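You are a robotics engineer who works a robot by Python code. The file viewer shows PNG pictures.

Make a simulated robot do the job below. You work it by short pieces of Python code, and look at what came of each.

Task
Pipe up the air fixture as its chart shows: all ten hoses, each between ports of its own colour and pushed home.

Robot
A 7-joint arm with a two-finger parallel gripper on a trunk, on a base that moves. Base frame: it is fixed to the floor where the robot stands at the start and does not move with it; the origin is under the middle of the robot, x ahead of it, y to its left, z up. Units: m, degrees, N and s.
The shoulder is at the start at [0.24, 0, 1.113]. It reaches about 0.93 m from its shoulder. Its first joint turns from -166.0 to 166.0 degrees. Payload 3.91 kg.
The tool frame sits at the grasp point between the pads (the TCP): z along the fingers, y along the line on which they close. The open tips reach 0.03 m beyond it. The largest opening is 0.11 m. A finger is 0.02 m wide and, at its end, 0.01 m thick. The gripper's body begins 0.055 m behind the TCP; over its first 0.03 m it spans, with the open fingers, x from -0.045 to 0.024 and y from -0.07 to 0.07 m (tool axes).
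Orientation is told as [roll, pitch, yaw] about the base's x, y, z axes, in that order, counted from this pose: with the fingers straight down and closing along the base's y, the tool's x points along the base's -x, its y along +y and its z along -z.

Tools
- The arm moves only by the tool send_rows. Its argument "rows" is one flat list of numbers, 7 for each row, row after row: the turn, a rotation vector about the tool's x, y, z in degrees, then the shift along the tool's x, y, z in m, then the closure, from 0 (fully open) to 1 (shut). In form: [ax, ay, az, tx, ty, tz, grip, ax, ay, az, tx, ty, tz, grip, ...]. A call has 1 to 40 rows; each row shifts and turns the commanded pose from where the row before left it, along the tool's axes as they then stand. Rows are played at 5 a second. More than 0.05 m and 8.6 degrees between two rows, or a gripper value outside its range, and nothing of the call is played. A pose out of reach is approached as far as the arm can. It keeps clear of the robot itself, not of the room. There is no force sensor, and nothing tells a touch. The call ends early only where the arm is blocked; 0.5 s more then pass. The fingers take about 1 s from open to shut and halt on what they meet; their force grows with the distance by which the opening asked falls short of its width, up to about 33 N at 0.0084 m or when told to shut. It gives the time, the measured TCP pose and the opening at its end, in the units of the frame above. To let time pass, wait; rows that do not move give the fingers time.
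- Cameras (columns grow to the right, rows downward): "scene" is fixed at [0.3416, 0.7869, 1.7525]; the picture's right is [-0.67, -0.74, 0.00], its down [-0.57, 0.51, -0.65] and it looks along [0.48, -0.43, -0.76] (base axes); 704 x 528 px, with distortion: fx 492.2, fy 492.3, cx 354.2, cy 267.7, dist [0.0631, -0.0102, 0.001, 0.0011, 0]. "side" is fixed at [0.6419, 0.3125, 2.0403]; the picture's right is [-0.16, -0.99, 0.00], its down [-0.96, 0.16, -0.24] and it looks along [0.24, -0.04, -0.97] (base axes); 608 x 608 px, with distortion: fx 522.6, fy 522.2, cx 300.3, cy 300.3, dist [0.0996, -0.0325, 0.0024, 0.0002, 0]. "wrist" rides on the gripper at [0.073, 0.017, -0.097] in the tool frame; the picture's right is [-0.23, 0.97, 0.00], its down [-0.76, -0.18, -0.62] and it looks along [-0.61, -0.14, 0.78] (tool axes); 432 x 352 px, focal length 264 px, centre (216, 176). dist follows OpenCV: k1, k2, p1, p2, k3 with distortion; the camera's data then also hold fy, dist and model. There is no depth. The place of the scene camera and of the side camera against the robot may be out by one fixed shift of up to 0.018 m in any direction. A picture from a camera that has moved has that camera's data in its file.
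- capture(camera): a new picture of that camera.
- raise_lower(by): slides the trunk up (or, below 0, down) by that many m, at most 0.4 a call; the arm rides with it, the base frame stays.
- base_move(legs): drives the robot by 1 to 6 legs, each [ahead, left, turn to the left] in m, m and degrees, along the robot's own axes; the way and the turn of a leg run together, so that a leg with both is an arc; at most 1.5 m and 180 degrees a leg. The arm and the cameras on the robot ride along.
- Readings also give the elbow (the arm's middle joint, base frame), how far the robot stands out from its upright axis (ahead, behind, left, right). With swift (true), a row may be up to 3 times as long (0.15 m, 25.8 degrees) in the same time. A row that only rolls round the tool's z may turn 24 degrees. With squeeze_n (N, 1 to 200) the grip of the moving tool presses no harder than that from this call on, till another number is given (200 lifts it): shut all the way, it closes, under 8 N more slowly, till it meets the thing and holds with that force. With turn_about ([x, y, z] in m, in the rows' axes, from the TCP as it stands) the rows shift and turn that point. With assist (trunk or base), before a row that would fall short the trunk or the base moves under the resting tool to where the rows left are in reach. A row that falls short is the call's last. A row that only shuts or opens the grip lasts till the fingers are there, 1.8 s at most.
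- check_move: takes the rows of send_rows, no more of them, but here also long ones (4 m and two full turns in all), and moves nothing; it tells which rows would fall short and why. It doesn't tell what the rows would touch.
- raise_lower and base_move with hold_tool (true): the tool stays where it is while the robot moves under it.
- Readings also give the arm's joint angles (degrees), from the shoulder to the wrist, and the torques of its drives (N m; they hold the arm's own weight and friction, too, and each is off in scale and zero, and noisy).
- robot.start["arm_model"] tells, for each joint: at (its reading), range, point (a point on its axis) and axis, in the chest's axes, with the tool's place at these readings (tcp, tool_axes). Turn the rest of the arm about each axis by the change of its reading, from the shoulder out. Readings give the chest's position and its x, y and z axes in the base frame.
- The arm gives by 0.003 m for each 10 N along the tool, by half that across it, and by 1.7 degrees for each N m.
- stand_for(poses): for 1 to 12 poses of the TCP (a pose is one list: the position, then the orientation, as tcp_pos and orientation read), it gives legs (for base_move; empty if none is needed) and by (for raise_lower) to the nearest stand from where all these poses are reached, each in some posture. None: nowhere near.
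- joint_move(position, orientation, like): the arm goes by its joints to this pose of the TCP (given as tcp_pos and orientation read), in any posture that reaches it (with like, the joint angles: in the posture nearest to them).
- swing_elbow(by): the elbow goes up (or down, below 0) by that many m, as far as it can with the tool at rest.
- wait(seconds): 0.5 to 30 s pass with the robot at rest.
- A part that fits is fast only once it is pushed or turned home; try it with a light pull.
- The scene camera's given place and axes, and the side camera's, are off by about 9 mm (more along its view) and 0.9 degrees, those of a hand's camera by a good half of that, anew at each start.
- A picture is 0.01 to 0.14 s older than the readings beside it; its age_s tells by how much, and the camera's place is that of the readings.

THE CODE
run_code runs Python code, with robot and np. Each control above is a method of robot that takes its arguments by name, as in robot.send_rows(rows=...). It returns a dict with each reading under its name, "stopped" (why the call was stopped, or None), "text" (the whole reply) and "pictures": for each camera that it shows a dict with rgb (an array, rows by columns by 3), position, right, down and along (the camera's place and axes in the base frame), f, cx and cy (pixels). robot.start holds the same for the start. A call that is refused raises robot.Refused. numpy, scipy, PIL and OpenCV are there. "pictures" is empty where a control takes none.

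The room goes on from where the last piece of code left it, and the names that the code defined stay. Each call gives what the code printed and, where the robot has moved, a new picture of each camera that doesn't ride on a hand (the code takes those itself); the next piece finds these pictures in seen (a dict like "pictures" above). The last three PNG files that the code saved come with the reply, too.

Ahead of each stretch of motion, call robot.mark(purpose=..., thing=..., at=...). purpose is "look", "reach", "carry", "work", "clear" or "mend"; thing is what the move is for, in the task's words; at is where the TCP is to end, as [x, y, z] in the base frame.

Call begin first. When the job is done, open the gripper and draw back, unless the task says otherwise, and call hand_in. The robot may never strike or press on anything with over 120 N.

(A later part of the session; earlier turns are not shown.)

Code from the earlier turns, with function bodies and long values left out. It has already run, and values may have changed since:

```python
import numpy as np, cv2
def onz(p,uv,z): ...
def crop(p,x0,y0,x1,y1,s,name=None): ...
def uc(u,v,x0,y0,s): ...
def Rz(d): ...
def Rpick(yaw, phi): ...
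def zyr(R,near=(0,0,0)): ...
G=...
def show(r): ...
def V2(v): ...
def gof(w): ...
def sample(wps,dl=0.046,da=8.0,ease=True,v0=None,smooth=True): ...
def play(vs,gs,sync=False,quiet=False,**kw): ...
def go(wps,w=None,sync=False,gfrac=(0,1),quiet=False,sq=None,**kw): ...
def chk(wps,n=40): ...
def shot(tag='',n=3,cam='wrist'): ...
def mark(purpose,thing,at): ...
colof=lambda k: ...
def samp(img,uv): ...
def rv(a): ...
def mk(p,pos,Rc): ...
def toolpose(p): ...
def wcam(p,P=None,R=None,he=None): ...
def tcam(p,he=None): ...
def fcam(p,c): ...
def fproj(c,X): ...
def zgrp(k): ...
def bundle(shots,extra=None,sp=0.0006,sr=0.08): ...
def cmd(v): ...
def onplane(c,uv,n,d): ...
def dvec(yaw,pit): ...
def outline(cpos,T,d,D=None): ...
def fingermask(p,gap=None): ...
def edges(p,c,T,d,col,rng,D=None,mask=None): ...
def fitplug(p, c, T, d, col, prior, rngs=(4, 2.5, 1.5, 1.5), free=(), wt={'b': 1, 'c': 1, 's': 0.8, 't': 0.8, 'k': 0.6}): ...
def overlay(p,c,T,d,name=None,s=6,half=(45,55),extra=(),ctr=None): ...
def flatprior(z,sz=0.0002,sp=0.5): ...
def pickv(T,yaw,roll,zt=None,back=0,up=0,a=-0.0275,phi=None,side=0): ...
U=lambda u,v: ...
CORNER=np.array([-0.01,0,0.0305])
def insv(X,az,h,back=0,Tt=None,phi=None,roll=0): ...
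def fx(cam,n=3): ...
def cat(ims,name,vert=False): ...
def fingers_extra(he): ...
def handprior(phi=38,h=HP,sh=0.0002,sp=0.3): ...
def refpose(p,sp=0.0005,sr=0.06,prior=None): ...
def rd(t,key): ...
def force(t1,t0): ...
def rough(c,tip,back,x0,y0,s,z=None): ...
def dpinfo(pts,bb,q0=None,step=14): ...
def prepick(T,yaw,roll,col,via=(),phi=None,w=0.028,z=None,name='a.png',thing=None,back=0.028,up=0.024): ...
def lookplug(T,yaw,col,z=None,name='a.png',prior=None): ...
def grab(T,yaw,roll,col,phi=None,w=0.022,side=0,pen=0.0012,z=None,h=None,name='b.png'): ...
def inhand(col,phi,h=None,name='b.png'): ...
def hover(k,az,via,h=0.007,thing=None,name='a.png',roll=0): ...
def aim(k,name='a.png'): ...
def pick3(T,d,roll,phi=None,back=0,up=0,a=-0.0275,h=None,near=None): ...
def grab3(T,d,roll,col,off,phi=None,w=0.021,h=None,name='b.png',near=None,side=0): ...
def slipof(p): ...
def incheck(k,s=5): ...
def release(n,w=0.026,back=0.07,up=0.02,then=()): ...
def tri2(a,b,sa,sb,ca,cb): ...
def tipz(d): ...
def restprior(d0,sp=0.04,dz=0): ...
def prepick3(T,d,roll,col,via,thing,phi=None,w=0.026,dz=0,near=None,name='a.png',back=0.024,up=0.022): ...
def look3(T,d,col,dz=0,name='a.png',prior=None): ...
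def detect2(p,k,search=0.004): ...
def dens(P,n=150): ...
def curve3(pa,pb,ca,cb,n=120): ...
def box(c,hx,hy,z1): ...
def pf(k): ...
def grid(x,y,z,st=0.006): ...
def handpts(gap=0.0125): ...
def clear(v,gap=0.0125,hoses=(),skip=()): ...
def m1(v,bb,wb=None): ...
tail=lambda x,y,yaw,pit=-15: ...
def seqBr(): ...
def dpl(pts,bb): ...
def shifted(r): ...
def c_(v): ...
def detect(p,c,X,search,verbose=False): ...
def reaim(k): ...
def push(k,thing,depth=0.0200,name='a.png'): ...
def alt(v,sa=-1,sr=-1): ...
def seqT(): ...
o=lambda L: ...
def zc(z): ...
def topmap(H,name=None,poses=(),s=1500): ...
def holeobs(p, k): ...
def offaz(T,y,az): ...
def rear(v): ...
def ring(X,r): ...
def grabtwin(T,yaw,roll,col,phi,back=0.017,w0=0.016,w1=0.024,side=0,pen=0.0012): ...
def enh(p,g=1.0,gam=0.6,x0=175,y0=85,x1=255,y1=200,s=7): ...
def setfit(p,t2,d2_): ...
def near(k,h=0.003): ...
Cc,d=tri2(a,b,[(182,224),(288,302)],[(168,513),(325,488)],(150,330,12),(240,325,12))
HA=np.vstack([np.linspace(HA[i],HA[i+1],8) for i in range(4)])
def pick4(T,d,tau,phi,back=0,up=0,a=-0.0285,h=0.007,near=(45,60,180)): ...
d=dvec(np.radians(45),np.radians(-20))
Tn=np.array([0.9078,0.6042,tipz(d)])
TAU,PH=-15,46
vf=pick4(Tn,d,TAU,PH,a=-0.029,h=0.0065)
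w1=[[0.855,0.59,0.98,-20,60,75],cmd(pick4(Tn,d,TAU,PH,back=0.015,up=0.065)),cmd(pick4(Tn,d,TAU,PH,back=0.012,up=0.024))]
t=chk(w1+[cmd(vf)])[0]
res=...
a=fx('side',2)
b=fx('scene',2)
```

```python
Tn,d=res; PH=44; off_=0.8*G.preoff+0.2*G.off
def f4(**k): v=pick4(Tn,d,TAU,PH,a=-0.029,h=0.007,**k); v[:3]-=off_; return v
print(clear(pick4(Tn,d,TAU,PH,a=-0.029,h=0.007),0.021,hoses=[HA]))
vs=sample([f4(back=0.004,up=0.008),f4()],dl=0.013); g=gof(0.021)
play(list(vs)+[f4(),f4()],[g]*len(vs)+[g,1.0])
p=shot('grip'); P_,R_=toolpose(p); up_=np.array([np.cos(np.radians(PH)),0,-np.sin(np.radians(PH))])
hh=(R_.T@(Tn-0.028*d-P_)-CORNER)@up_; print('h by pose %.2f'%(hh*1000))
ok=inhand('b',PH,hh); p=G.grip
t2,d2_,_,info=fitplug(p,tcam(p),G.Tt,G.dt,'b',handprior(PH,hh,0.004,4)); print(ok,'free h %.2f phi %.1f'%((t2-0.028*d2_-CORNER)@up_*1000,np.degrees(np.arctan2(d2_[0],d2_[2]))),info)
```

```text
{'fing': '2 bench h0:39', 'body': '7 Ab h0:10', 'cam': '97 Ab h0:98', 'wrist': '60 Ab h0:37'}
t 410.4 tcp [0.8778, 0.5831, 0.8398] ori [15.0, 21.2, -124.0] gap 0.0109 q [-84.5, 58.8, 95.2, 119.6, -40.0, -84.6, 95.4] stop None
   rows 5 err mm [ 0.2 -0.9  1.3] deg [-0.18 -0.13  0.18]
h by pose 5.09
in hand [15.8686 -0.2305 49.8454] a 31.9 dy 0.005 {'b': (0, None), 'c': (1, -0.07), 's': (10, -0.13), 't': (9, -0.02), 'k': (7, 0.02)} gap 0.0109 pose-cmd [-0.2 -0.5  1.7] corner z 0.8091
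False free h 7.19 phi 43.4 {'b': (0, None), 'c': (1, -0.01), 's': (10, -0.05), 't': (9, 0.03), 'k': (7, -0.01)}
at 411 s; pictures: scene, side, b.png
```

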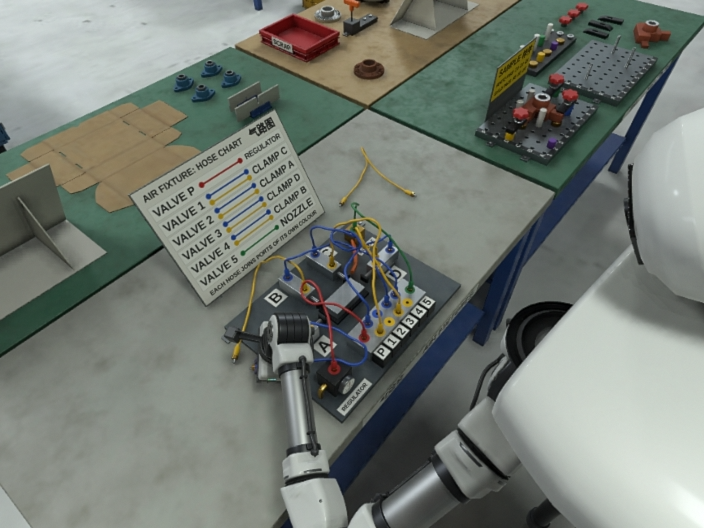

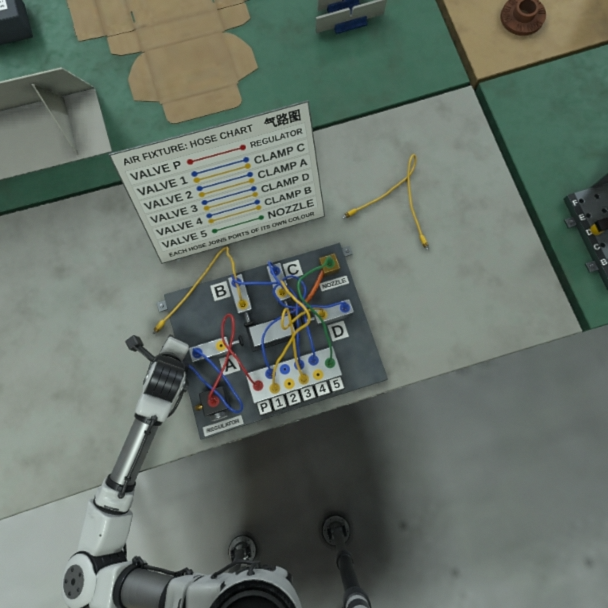

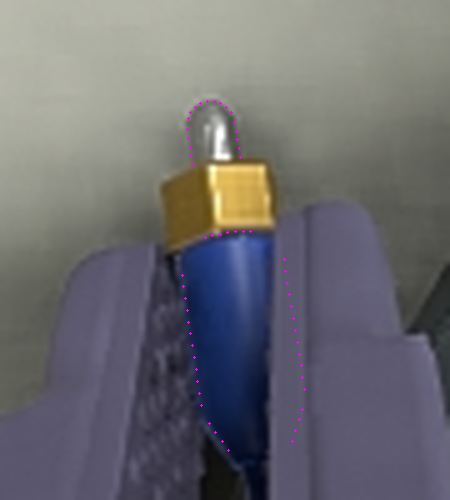

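```python
t2,d2_,_,info=fitplug(p,tcam(p),G.Tt,G.dt,'b',handprior(43.6,0.0069,0.0002,0.5)); setfit(p,t2,d2_); print(G.Tt*1000,G.phi,info)
bb=(0.035,0.15,1.5,1.164)
w1=[[0.885,0.595,0.90,21,63,147],[0.94,0.66,1.02,18,58,120],[0.92,0.69,1.11,12,56,70],[0.865,0.68,1.125,8,56,25]]
s=np.array(w1[-1])+[-0.138,-0.26,0,0,0,0]
w2=[[0.72,0.345,1.02,8,52,5],insv(G.X['2b'],8,0.04,back=0.02),insv(G.X['2b'],8,-0.02)]
print(dpl([s]+[np.array(v,float) for v in w2],bb))
for v in w1+[s]+w2[:1]: print(np.linalg.norm(np.array(v[:3])-G.X['Ab']-[0,0,0.033]).round(3),rear(v).round(2))
t=chk(w1)[0]; print(t)
mark('carry','blue hose from clamp A to valve 2',insv(G.X['2b'],8,-0.01))
if t.startswith('every'): go(w1)
a=fx('side',2); b=fx('scene',2)
cat([crop(a,60,260,290,450,4),crop(b,140,230,370,420,4)],'a.png')
```

```text
[16.4617 -0.0016 48.2895] 43.57667347427722 {'b': (0, None), 'c': (1, -0.02), 's': (10, -0.06), 't': (9, 0.03), 'k': (7, -0.02)}
m 32 at 3/8 [-91, 82, 83, 131, -61, -73, -42]
0.084 [-0.65 -0.65  0.38]
0.213 [-0.46 -0.78  0.43]
0.292 [-0.07 -0.68  0.73]
0.294 [ 0.15 -0.27  0.95]
0.297 [ 0.15 -0.27  0.95]
0.265 [ 0.1  -0.05  0.99]
every row is in reach
t 414.4 tcp [0.8653, 0.6803, 1.1247] ori [15.8, -30.5, -21.4] gap 0.0109 q [-82.0, 71.4, 54.5, 116.7, -68.7, -99.6, -1.3] stop None
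   rows 17 err mm [ 0.3  0.3 -0.3] deg [-0.11 -0.01 -0.1 ]
at 415 s; pictures: scene, side, a.png
```

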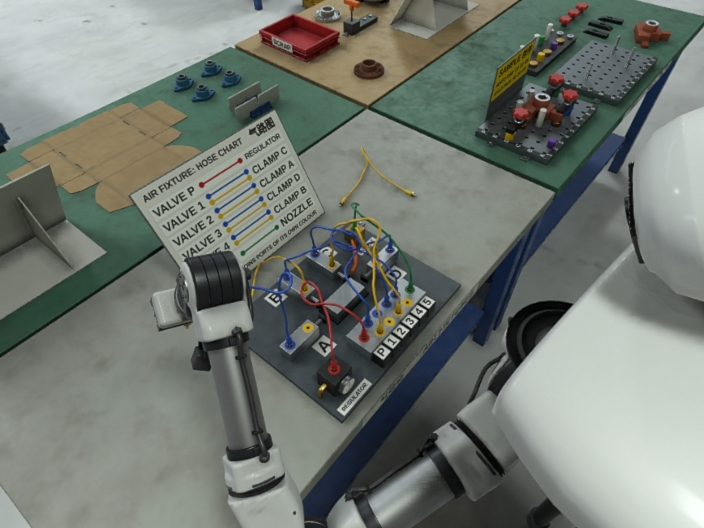

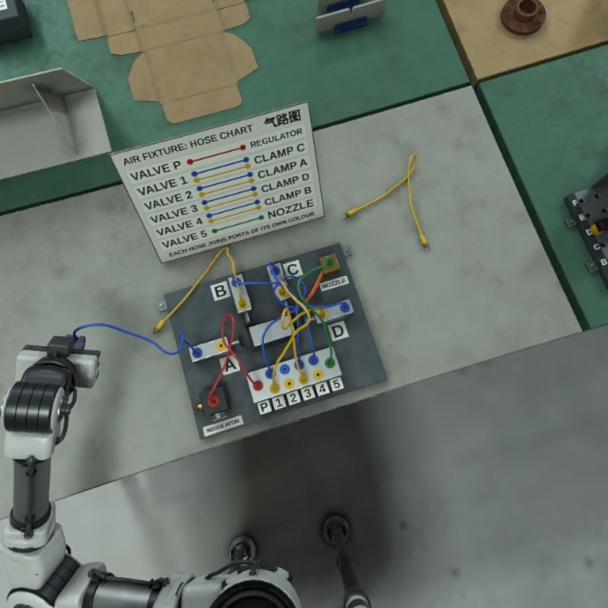

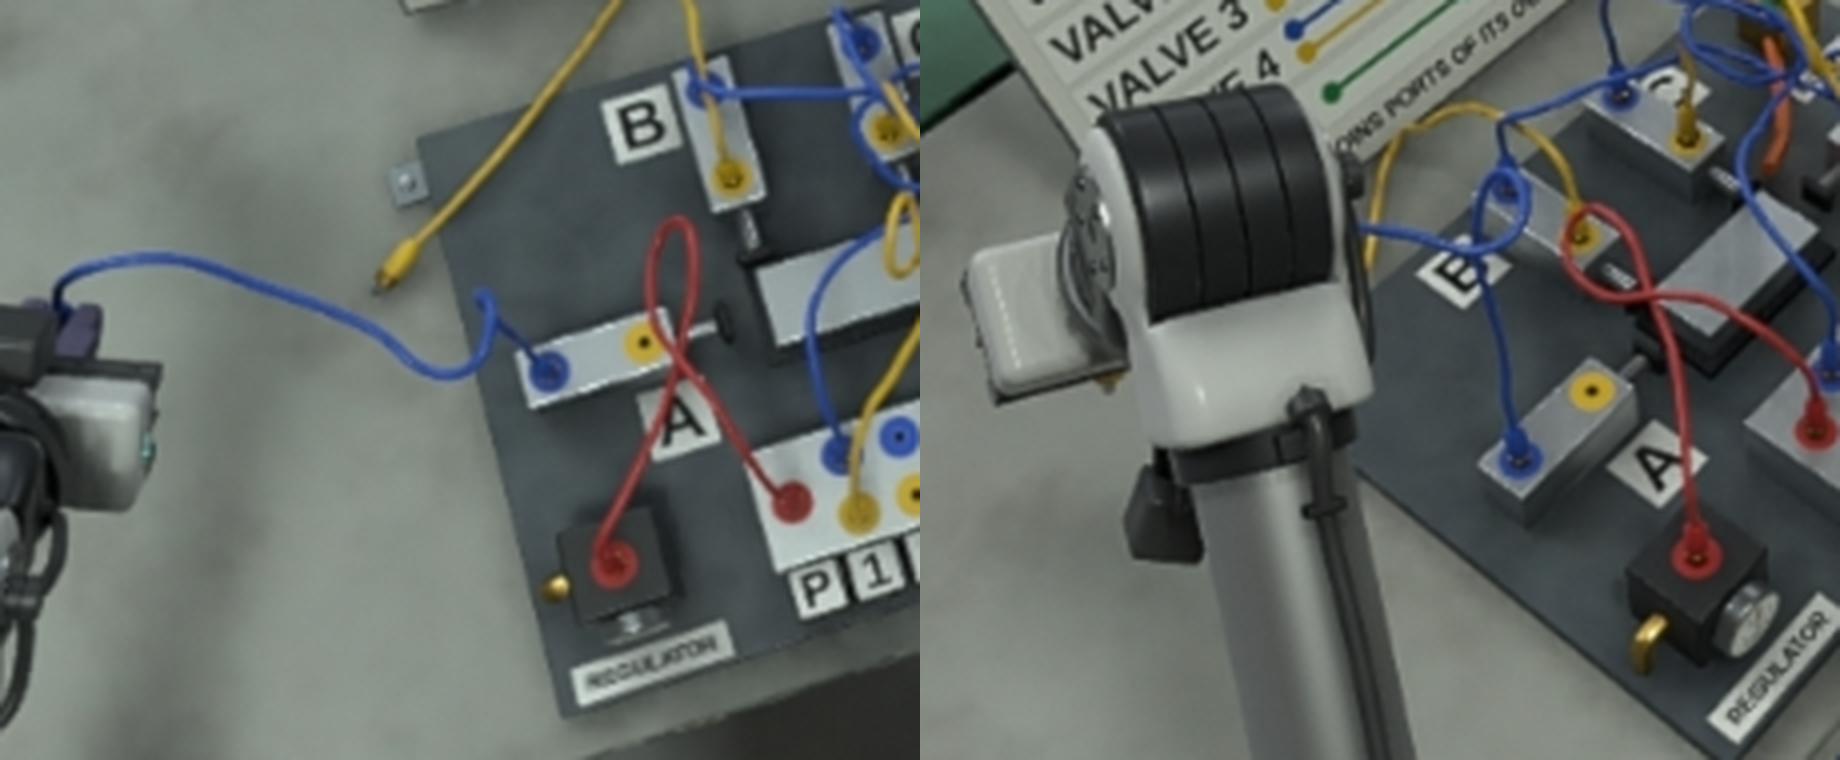

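```python
shifted(robot.base_move(legs=[[-0.142,-0.25,0]]))
w2=[[0.715,0.345,1.02,8,50,3],cmd(insv(G.X['2b'],8,0.045,back=0.025)),cmd(insv(G.X['2b'],8,0.009))]
print(w2,chk(w2+[cmd(insv(G.X['2b'],8,-0.021))])[0])
for v in w2: print(clear(np.array(v,float)+np.r_[G.off,0,0,0]))
a=fx('side',2); b=fx('scene',2)
cat([crop(a,150,260,350,450,4),crop(b,230,210,430,400,4)],'a.png')
```

```text
t 417.5 tcp [0.7298, 0.4327, 1.1258] ori [15.8, -30.6, -21.6] gap 0.0109 q [-82.0, 71.5, 54.5, 116.7, -68.7, -99.7, -1.2] stop None
[0.0397, 0.162, 1.3] [0.1814, 0.1653, 1.1632] [-0.679, 0.004]
[[0.715, 0.345, 1.02, 8, 50, 3], array([ 0.7488,  0.3178,  0.9429,  8.    , 46.4233,  0.    ]), array([ 0.7735,  0.3213,  0.9069,  8.    , 46.4233,  0.    ])] every row is in reach
{'fing': '108 1y', 'body': '171 1y', 'cam': '209 box1', 'wrist': '242 1y'}
{'fing': '31 3y', 'body': '87 3y', 'cam': '125 box1', 'wrist': '161 box1'}
{'fing': '10 1b', 'body': '43 3y', 'cam': '82 box1', 'wrist': '117 box1'}
at 417 s; pictures: scene, side, a.png
```

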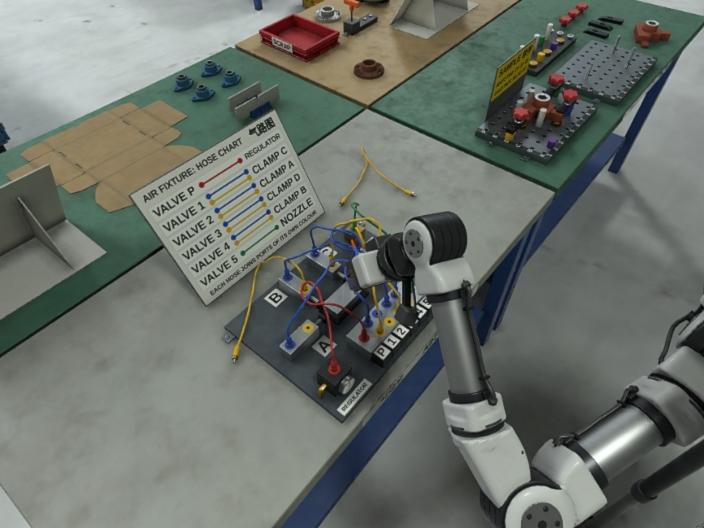

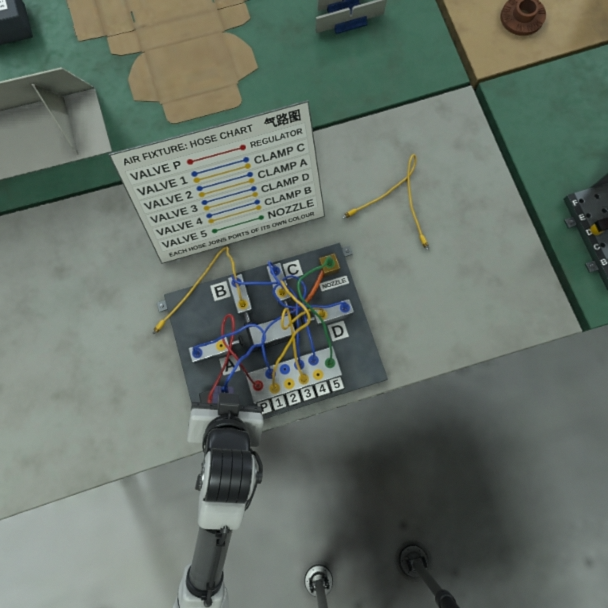

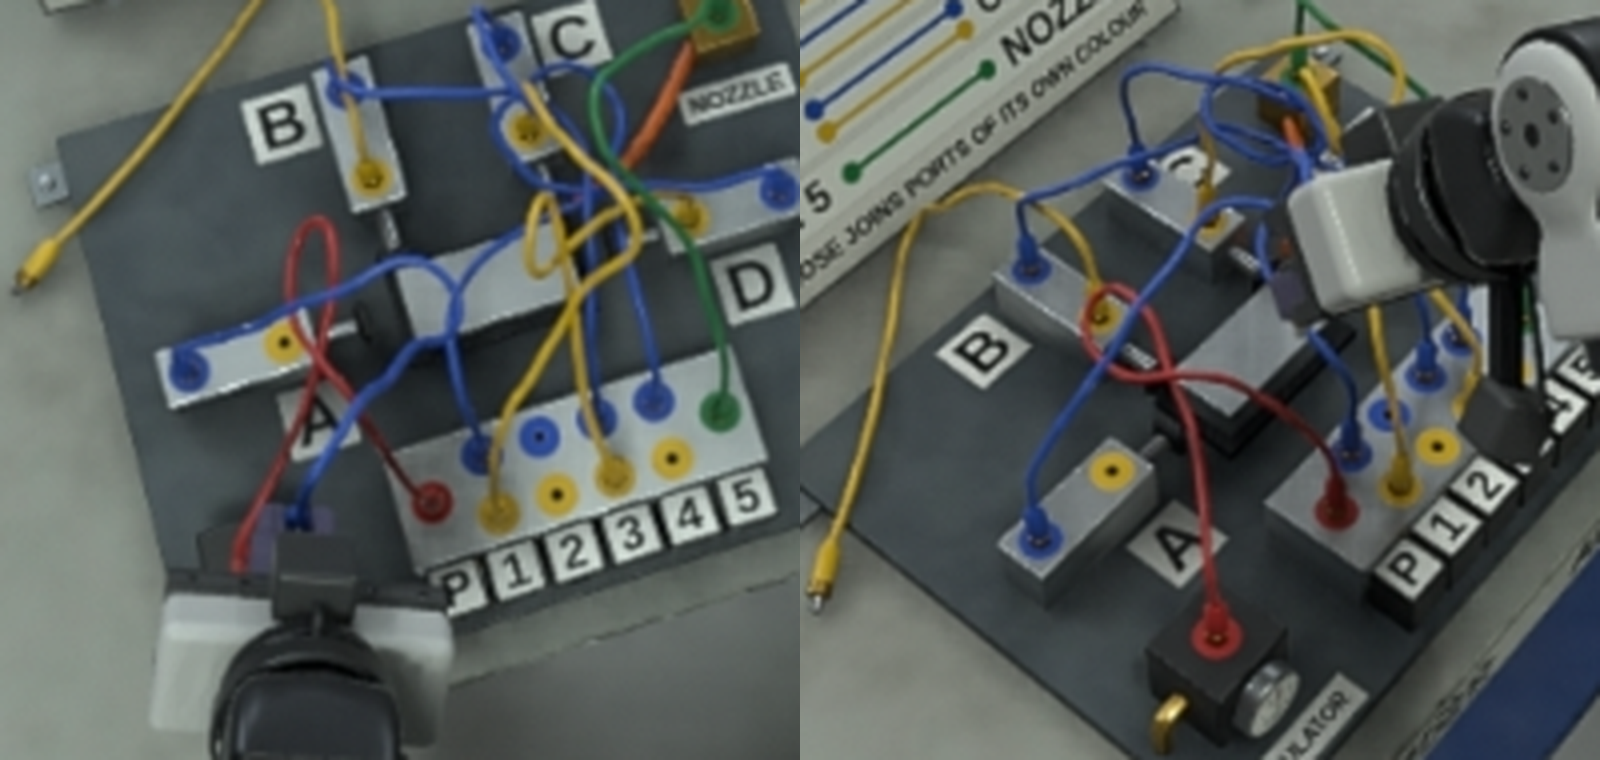

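```python
w2=[[0.70,0.335,1.02,8,49,3],cmd(insv(G.X['2b'],8,0.05,back=0.06)),cmd(insv(G.X['2b'],8,0.018,back=0.02)),cmd(insv(G.X['2b'],8,0.009))]
t=chk(w2+[cmd(insv(G.X['2b'],8,-0.021))])[0]; print(t)
if t.startswith('every') and go(w2): p=aim('2b')
a=fx('side',2); b=fx('scene',2)
cat([crop(a,170,260,370,450,4),crop(b,260,210,460,400,4)],'b.png')
```

```text
every row is in reach
t 419.5 tcp [0.7769, 0.3222, 0.9089] ori [-0.1, -43.5, 8.2] gap 0.0109 q [-85.8, 42.3, 83.2, 125.3, -28.3, -81.4, -28.2] stop None
   rows 8 err mm [3.4 0.9 2. ] deg [-0.08  0.07  0.13]
seen {'2b': (72, np.float64(11.73)), '2y': (57, np.float64(11.75)), '4y': (61, np.float64(11.88))} pose corr [-0.3 -0.6  0.4] pose-cmd [2.3 0.5 2.7]
tip-port mm [ 0.21  0.51 10.66] slip [ 0.05  0.04 -0.25] {'b': (0, None), 'c': (0, None), 's': (2, 0.14), 't': (5, -0.31), 'k': (7, 0.31)}
at 420 s; pictures: scene, side, a.png, b.png
```

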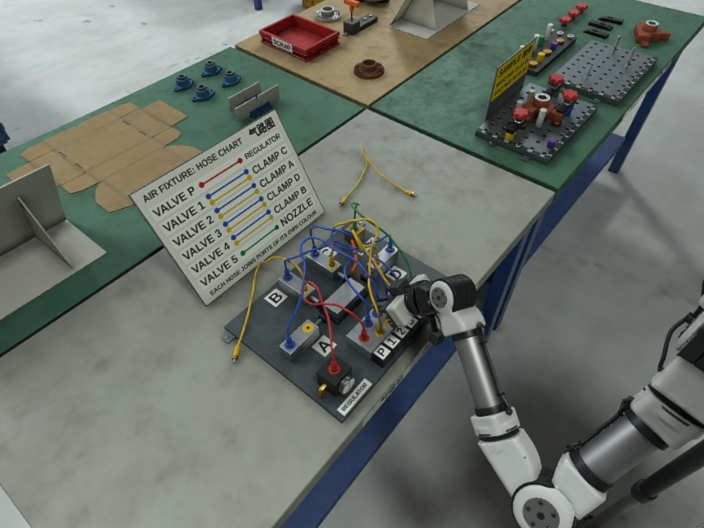

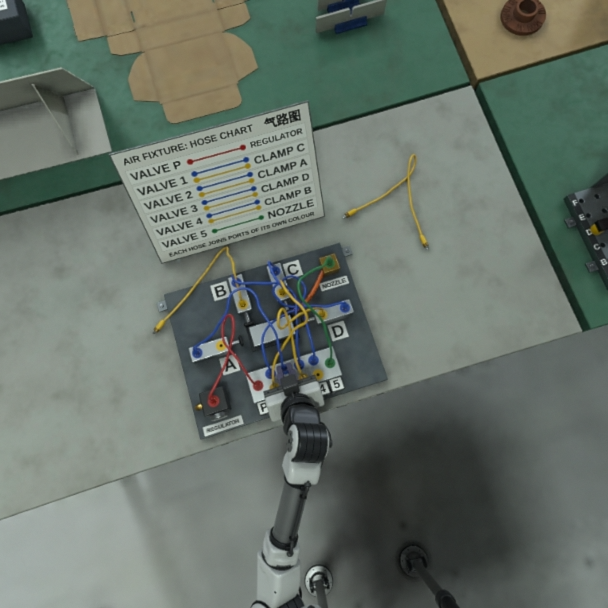

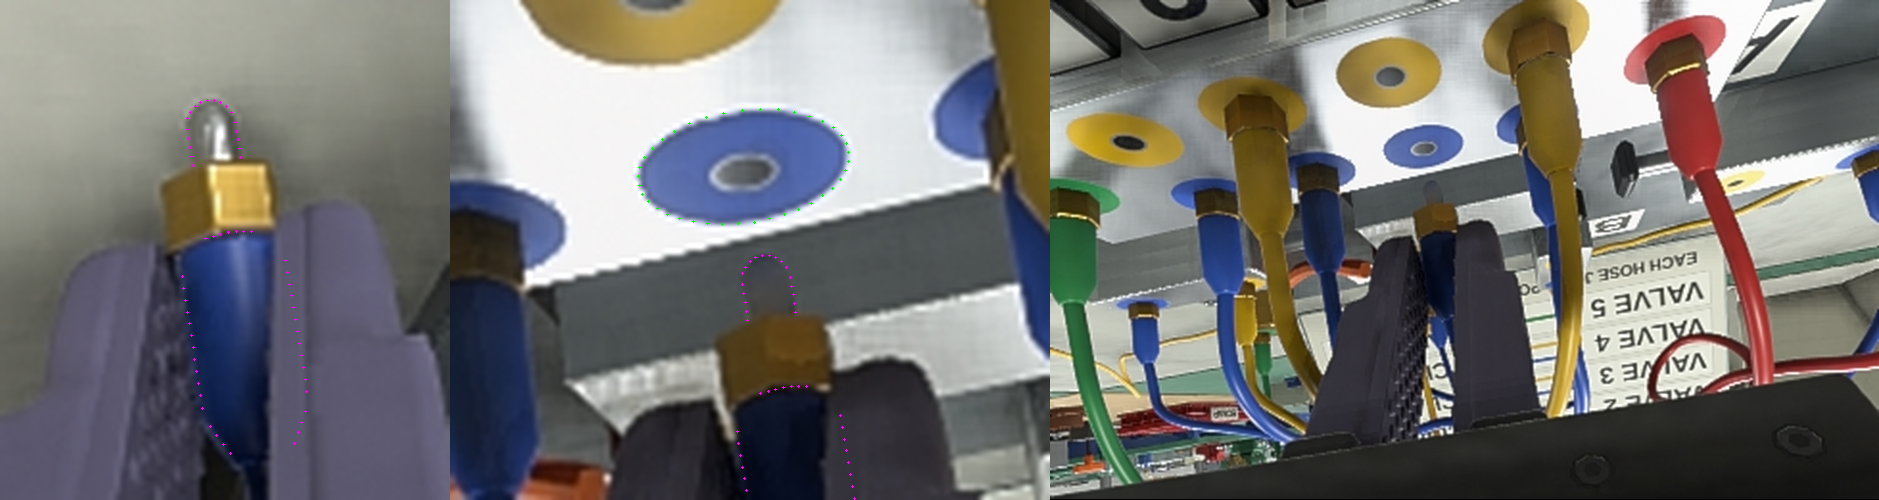

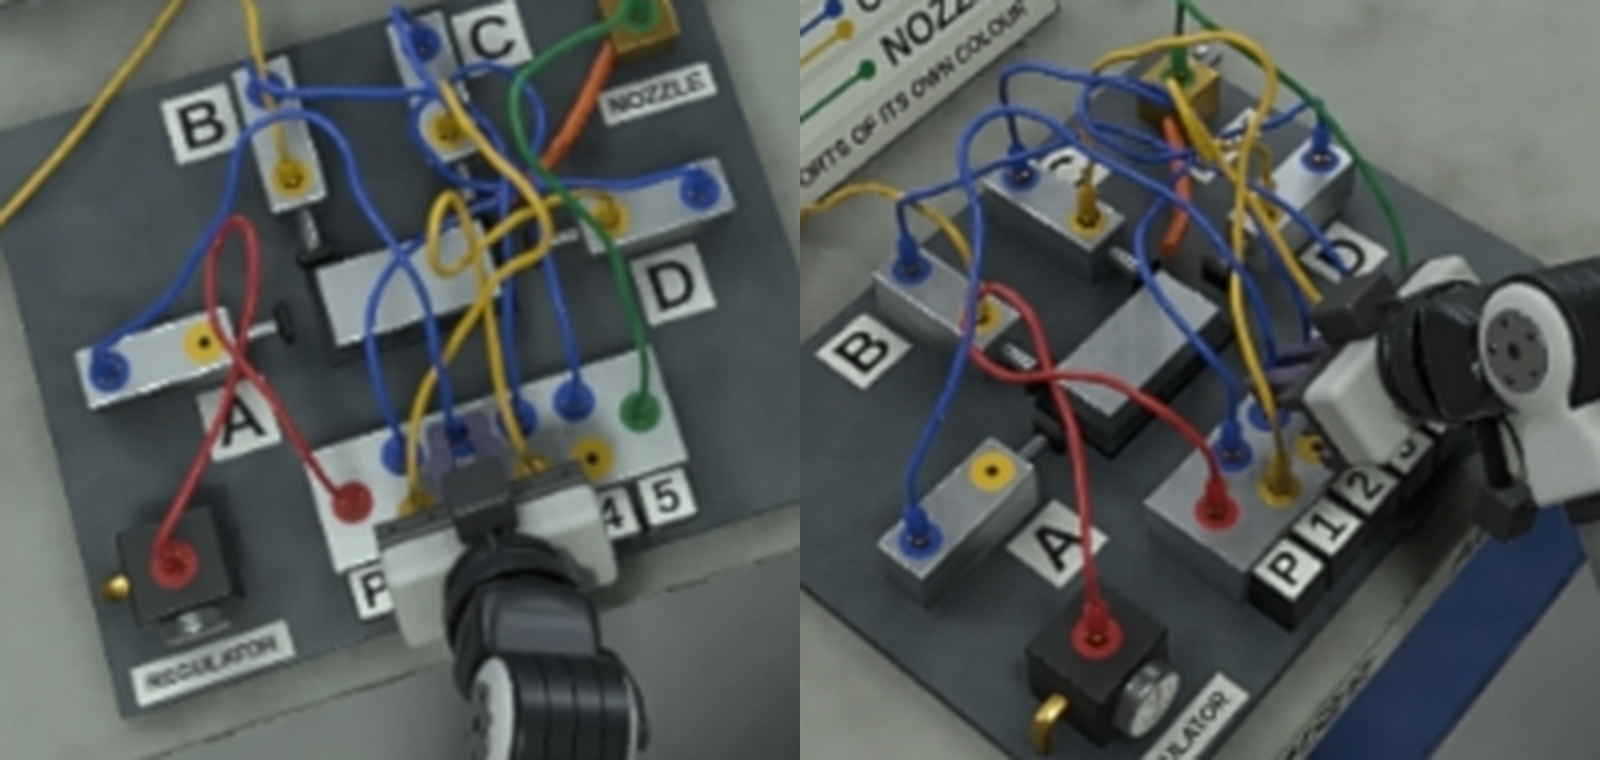

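```python
def start(k,thing,h=-0.004):
    hp=G.shots[-1]; bias=0.6*float(np.clip((hp['pose'][0]-G.v[:3])[2]-0.002,-0.0035,0.001))
    v0=G.v.copy(); v0[:3]-=G.e; v0[2]+=bias; G.v0=v0; G.sl0=slipof(hp)
    mark('work',thing,v0[:3]+G.off-[0,0,0.010])
    hs=[x for x in (0.005,0.0018,-0.0012) if x<G.e[2]-0.001]+[h]
    play([v0+[0,0,x,0,0,0] for x in hs],[1]*len(hs),quiet=True)
    p,e,im=incheck(k,7); im.save('a.png'); print('  hand at %.2f'%(G.hand*1000)); return G.hand<-0.002
def home(k,depth=0.020):
    v0=G.v0; hs=[-0.008,-0.012,-0.016,-depth+0.001,-depth]
    if not play([v0+[0,0,h,0,0,0] for h in hs],[1]*len(hs),quiet=True): return False
    p,e,i1=incheck(k,6); G.n=G.hand; print('  hand at %.2f'%(G.hand*1000))
    if G.hand-(G.slip-G.sl0)>-0.0083 and G.col!='y' or G.hand>-0.0085: i1.save('a.png'); print('NOT HOME'); return False
    play([v0+[0,0,h,0,0,0] for h in (G.n-0.003,G.n+0.0015)],[1]*2,quiet=True)
    if force(G.log[-1],G.free)[2]>-3: play([v0+[0,0,G.n+0.003,0,0,0]],[1],quiet=True)
    p,e2,i2=incheck(k,6); cat([i1,i2],'b.png'); show(G.r); print('  hand at %.2f'%(G.hand*1000))
    ok=G.hand-G.n<0.0009
    if ok: G.done.add(k)
    return ok
if start('2b','blue plug into valve 2'):
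    print(home('2b'),G.done)
```

```text
seen 2 tip-port mm [-0.74  0.21 -1.88] slip mm -0.2 F [2.3 0.5 6. ] gap 0.0109
  hand at -2.08
  seen 3 tip-port mm [ 0.59 -0.   -9.99] slip mm -0.2 F [-3.1 -0.5 28.7] gap 0.0109
  hand at -10.19
  seen 3 tip-port mm [  0.53  -0.09 -10.26] slip mm -0.1 F [ 4.   2.2 -4.8] gap 0.0109
t 423.0 tcp [0.7752, 0.3204, 0.8879] ori [0.1, -43.5, 8.1] gap 0.0109 q [-87.8, 40.7, 86.4, 124.3, -26.2, -79.0, -27.5] stop None
  hand at -10.36
True {'Bb', 'Cy', '1y', 'Db', '3b', 'Dy', '3y', '5', '2b', 'N', 'P', 'By', '1b', '4b', 'R', 'Ab', 'Cb'}
at 423 s; pictures: scene, side, a.png, b.png
```

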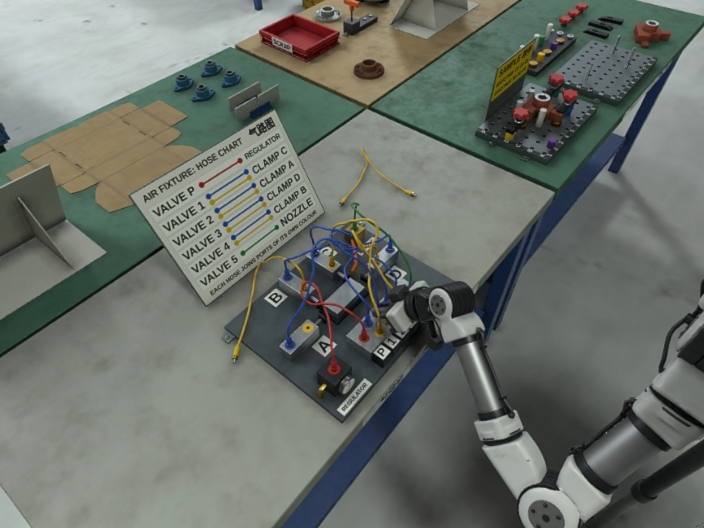

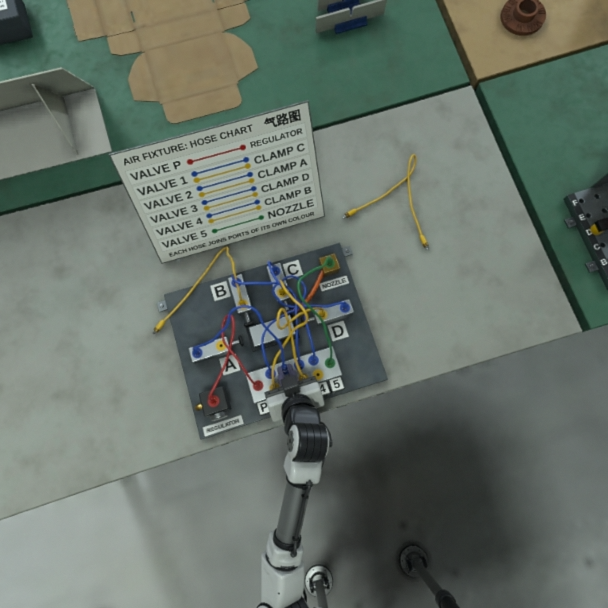

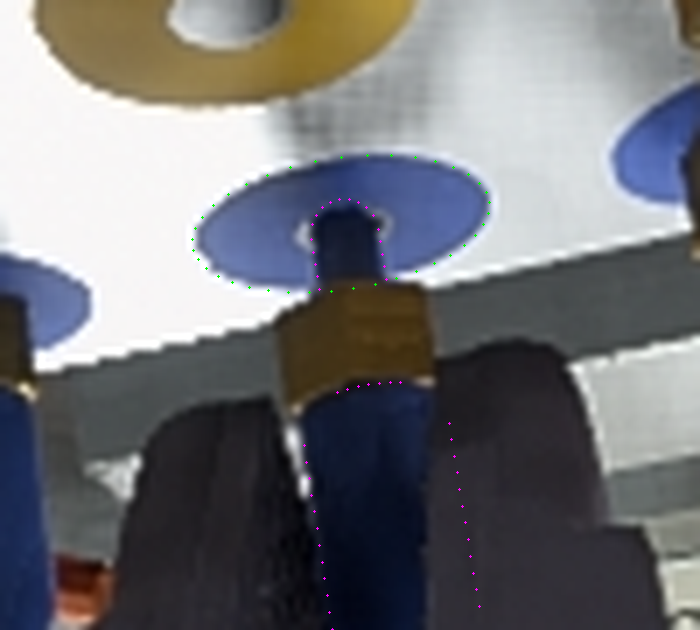

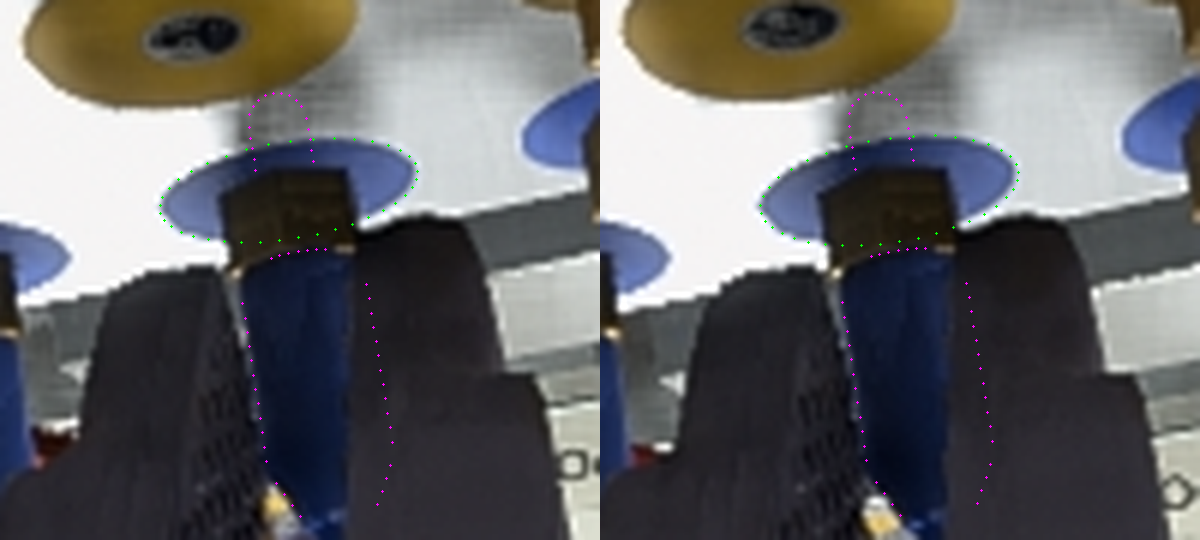

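```python
a=fx('side',8); b=fx('scene',8)
cat([crop(a,205,240,265,315,11),crop(b,255,240,325,305,12)],'a.png')
ws=[s_ for s_ in G.shots if s_.get('tag') in ('hovAb','c','inAb') and s_['rgb'].shape[0]==352]
print([s_['tag'] for s_ in ws[-8:]])
ims=[]
for s_ in ws[-8:]:
    if s_['tag'] in ('inAb','c','hovAb'):
        u=fproj(wcam(s_),G.X['Bb']+[0,0,0.06])[0].round().astype(int); print(s_['tag'],u)
        if 40<u[0]<390 and 40<u[1]<310: ims.append(enh(s_,x0=u[0]-50,x1=u[0]+30,y0=u[1]-45,y1=u[1]+35,s=9,gam=0.8))
cat([ims[-1],ims[-2]],'b.png')
```

```text
['c', 'c', 'c', 'hovAb', 'hovAb', 'inAb', 'inAb', 'c']
c [445 -81]
c [296 194]
c [282 154]
hovAb [313 200]
hovAb [314 206]
inAb [315 213]
inAb [316 219]
c [291 138]
at 423 s; pictures: a.png, b.png
```

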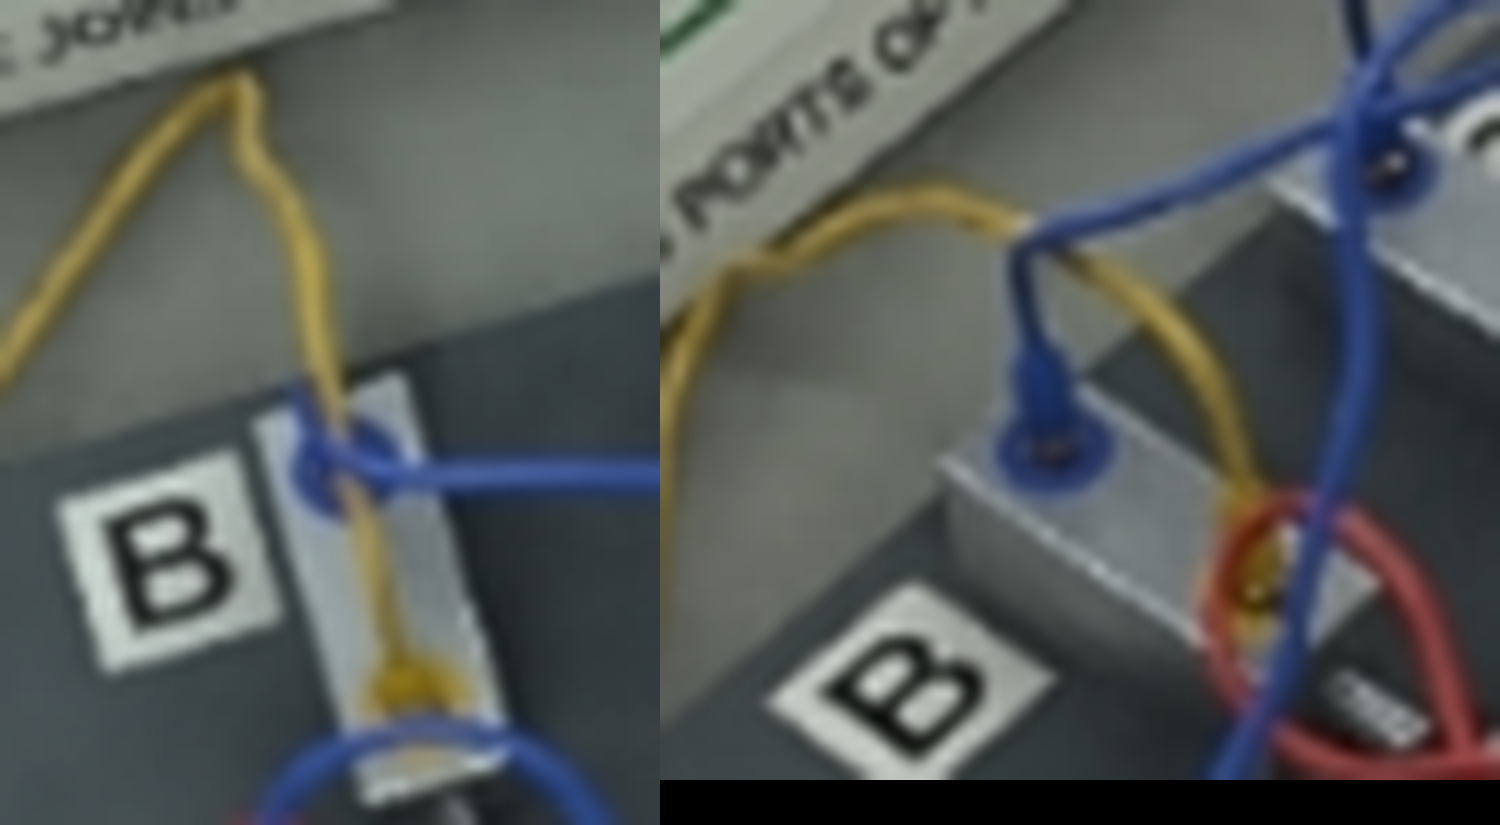

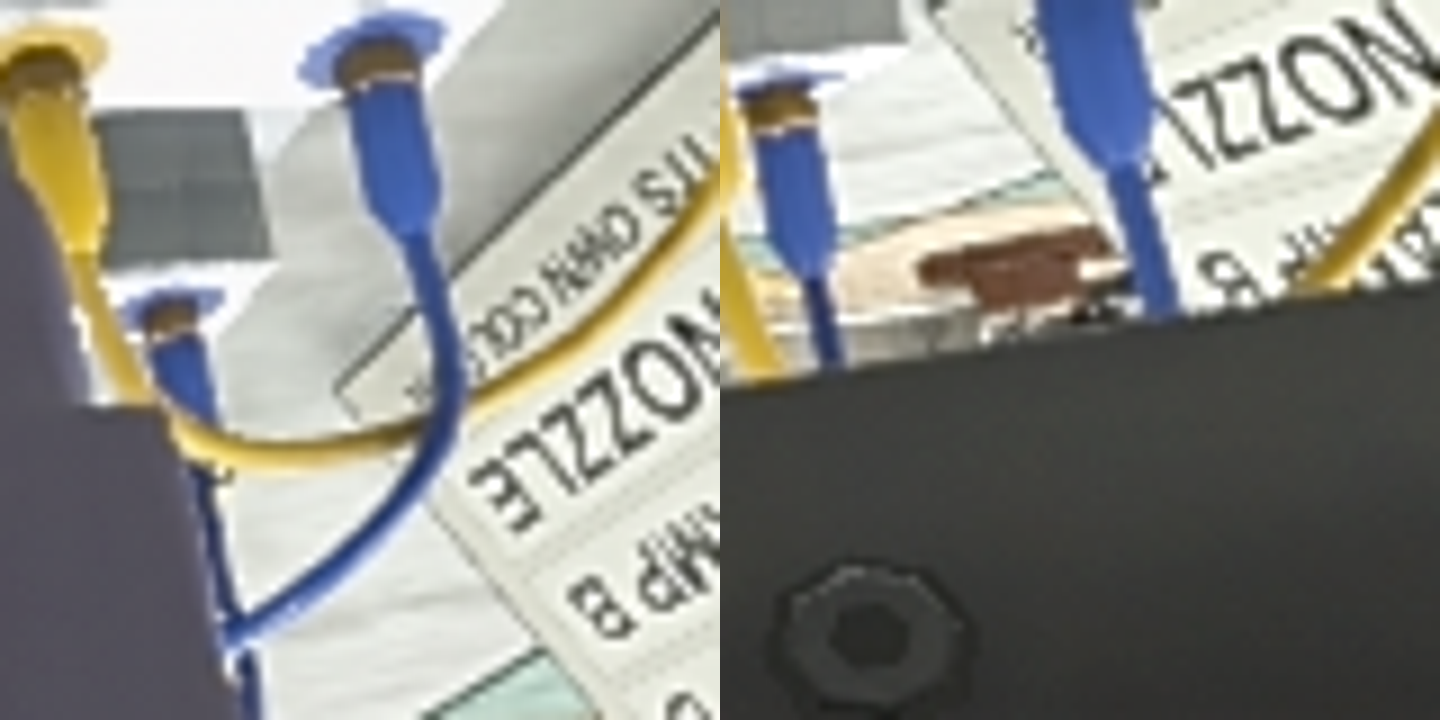

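```python
pl=[(134,197),(222,185),(400,155),(600,105),(670,80),(715,95),(733,135),(715,172),(650,200),(560,260),(450,290),(310,351),(226,388)]
W=np.array([onz(a,uc(*x,325,130,6),0.803) for x in pl]); print('blue tip to tip',np.linalg.norm(np.diff(W,axis=0),axis=1).sum())
pl=[(82,563),(160,507),(240,440),(345,340),(385,280),(410,215),(450,175),(500,160),(545,185),(560,250),(570,350),(605,450),(617,540),(637,615),(657,708)]
W=np.array([onz(a,uc(*x,325,130,6),0.803) for x in pl]); print('yellow tip to tip',np.linalg.norm(np.diff(W,axis=0),axis=1).sum())
cat([crop(a,140,295,200,355,12),crop(b,210,310,270,370,12)],'a.png')
cat([crop(a,140,230,350,400,5),crop(b,220,200,430,370,5)],'b.png')
```

```text
blue tip to tip 0.5371935183687424
yellow tip to tip 0.5334092702401231
at 423 s; pictures: a.png
```

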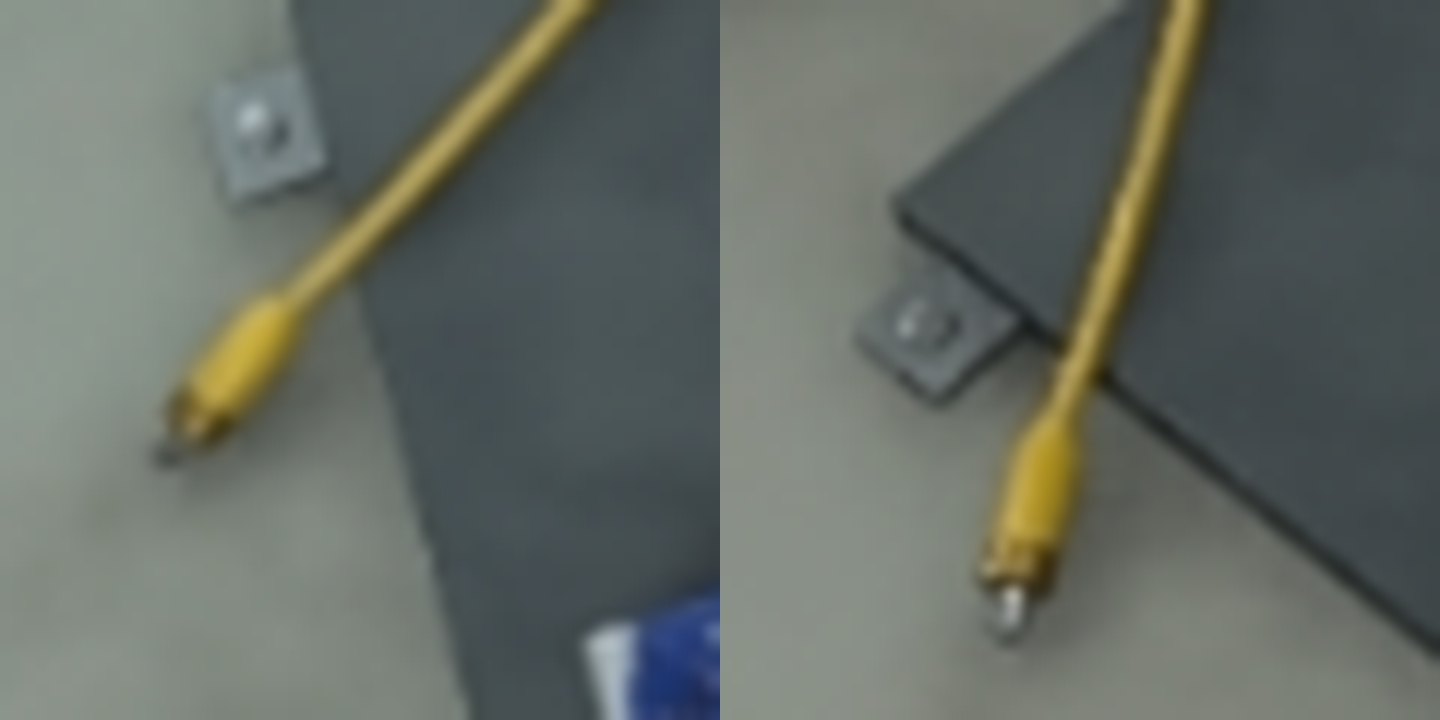

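```python
Tn,d=tri2(a,b,[(157,463),(297,305)],[(286,640),(346,410)],(140,295,12),(210,310,12)); print(tipz(d))
yb_=np.degrees(np.arctan2(d[1],d[0]))
Tn[2]=tipz(d)
for ph in (36,40,44):
    vv=pick3(Tn,d,180,ph,h=0.007); print(ph,vv.round(3),clear(vv,0.022))
vv=pick3(Tn,d,180,40,h=0.007); vp=pick3(Tn,d,180,40,back=0.024,up=0.022); vq=pick3(Tn,d,180,40,back=0.03,up=0.07)
for bx in (0.1,0.15,0.2,0.25):
    print(bx,[(by,round(m1(vv,(bx,by,1,1.164))),round(m1(vp,(bx,by,1,1.164))),round(m1(vq,(bx,by,1,1.164)))) for by in (0.0,0.08,0.16,0.24,0.32)])
```

```text
tip [0.94   0.6201 0.804 ] len 42.8 yaw 126.8 pitch -17.2 [ 0.2  0.1 -0.2 -0.1 -0.  -0.   0.   0. ]
0.8030686948426835
36 [  0.963   0.589   0.835 126.829  53.185 180.   ] {'fing': '5 bench', 'body': '44 box9', 'cam': '123 Ab', 'wrist': '79 Bb'}
40 [  0.962   0.591   0.836 126.829  57.185 180.   ] {'fing': '5 bench', 'body': '46 Ab', 'cam': '124 Ab', 'wrist': '89 Bb'}
44 [  0.961   0.593   0.836 126.829  61.185 180.   ] {'fing': '5 bench', 'body': '45 Ab', 'cam': '124 Ab', 'wrist': '96 Ab'}
0.1 [(0.0, -99, -99, -99), (0.08, -99, -99, -99), (0.16, -99, -99, -99), (0.24, -99, -99, -99), (0.32, -99, -99, 18)]
0.15 [(0.0, -99, -99, -99), (0.08, -99, -99, -99), (0.16, -99, -99, -99), (0.24, 25, 25, 22), (0.32, 24, 22, 20)]
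0.2 [(0.0, -99, -99, -99), (0.08, -99, -99, -99), (0.16, 27, 25, 25), (0.24, 24, 25, 23), (0.32, 24, 24, 21)]
0.25 [(0.0, -99, -99, -99), (0.08, 31, 28, 27), (0.16, 26, 26, 24), (0.24, 24, 26, 22), (0.32, 24, 25, 20)]
at 423 s; pictures: none, as the robot has not moved
```

```python
vn=G.v0+[0,0,G.n,0,0,0]; z_=V2(vn)[1][:,2]; e_=vn.copy(); e_[:3]+=-0.08*z_+[0,0,0.02]
w1=[[0.72,0.38,1.07,28,48,45],[0.82,0.48,1.06,85,52,140]]
t=chk([e_]+w1)[0]; print(t)
bb=(0.18,0.26,1.3,1.164); s=np.array(w1[-1])+[0.14,0.098,0,0,0,0]
print(dpl([s,np.array([0.985,0.565,0.97,115,56,172]),vq,vp,vv],bb))
if t.startswith('every'):
    mark('clear','blue plug in valve 2',e_[:3])
    if release(G.n,w=0.018,back=0.08,up=0.02):
        mark('reach','yellow hose from clamp B, free end',vv)
        if go(w1,w=0.027):
            shifted(robot.base_move(legs=[[0.145,0.095,0]]))
            print(chk([[0.985,0.565,0.97,115,56,172],cmd(vq),cmd(vp),cmd(vv)])[0])
```

```text
every row is in reach
m 18 at 2/9 [-54, 104, 105, 78, -76, -97, 36]
t 425.8 tcp [0.7215, 0.3137, 0.9655] ori [0.2, -43.4, 8.1] gap 0.0181 q [-89.5, 44.3, 80.4, 137.1, -33.4, -91.1, -30.8] stop None
   rows 6 err mm [2.8 0.6 1.1] deg [0.12 0.2  0.24]
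t 429.3 tcp [0.8224, 0.4794, 1.0601] ori [26.7, 28.0, -48.0] gap 0.027 q [-62.6, 97.4, 89.1, 88.6, -61.0, -102.9, 34.6] stop None
   rows 14 err mm [ 2.4 -0.6  0.1] deg [-0.08 -0.12  0.19]
t 431.3 tcp [0.9679, 0.5747, 1.0602] ori [26.7, 28.0, -48.2] gap 0.027 q [-62.7, 97.4, 89.1, 88.7, -61.0, -102.9, 34.5] stop None
[0.1875, 0.2633, 1.2] [0.3262, 0.2635, 1.1644] [-0.679, 0.003]
every row is in reach
at 431 s; pictures: scene, side
```

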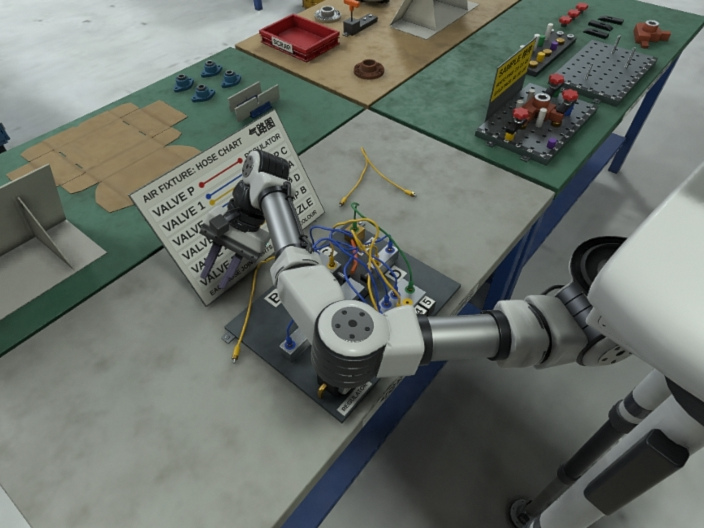

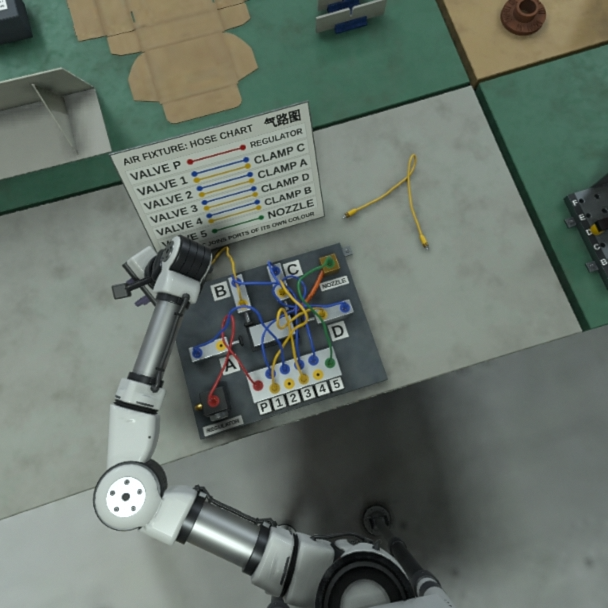

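```python
if go([[0.985,0.565,0.97,115,56,172],cmd(vq),cmd(vp)],w=0.027):
    res=look3(Tn,d,'y'); print(G.r['elbow'])
```

```text
t 433.7 tcp [0.9706, 0.5772, 0.8658] ori [-0.1, 32.9, -53.2] gap 0.027 q [-48.3, 84.1, 101.7, 58.7, -68.8, -101.3, 43.1] stop None
   rows 7 err mm [ 1.1 -0.8  1.9] deg [0.02 0.12 0.03]
plug [0.9381 0.621  0.8032] yaw 130.8 pitch -15.4 {'b': (24, 0.16), 'c': (7, -0.08), 's': (8, 0.07), 't': (9, -0.01), 'k': (0, -0.96)} | free z 0.8012 pitch -10.7 | pose-cmd [1.3 0.3 2.5]
[0.687, 0.5157, 1.1203]
at 434 s; pictures: scene, side, a.png
```

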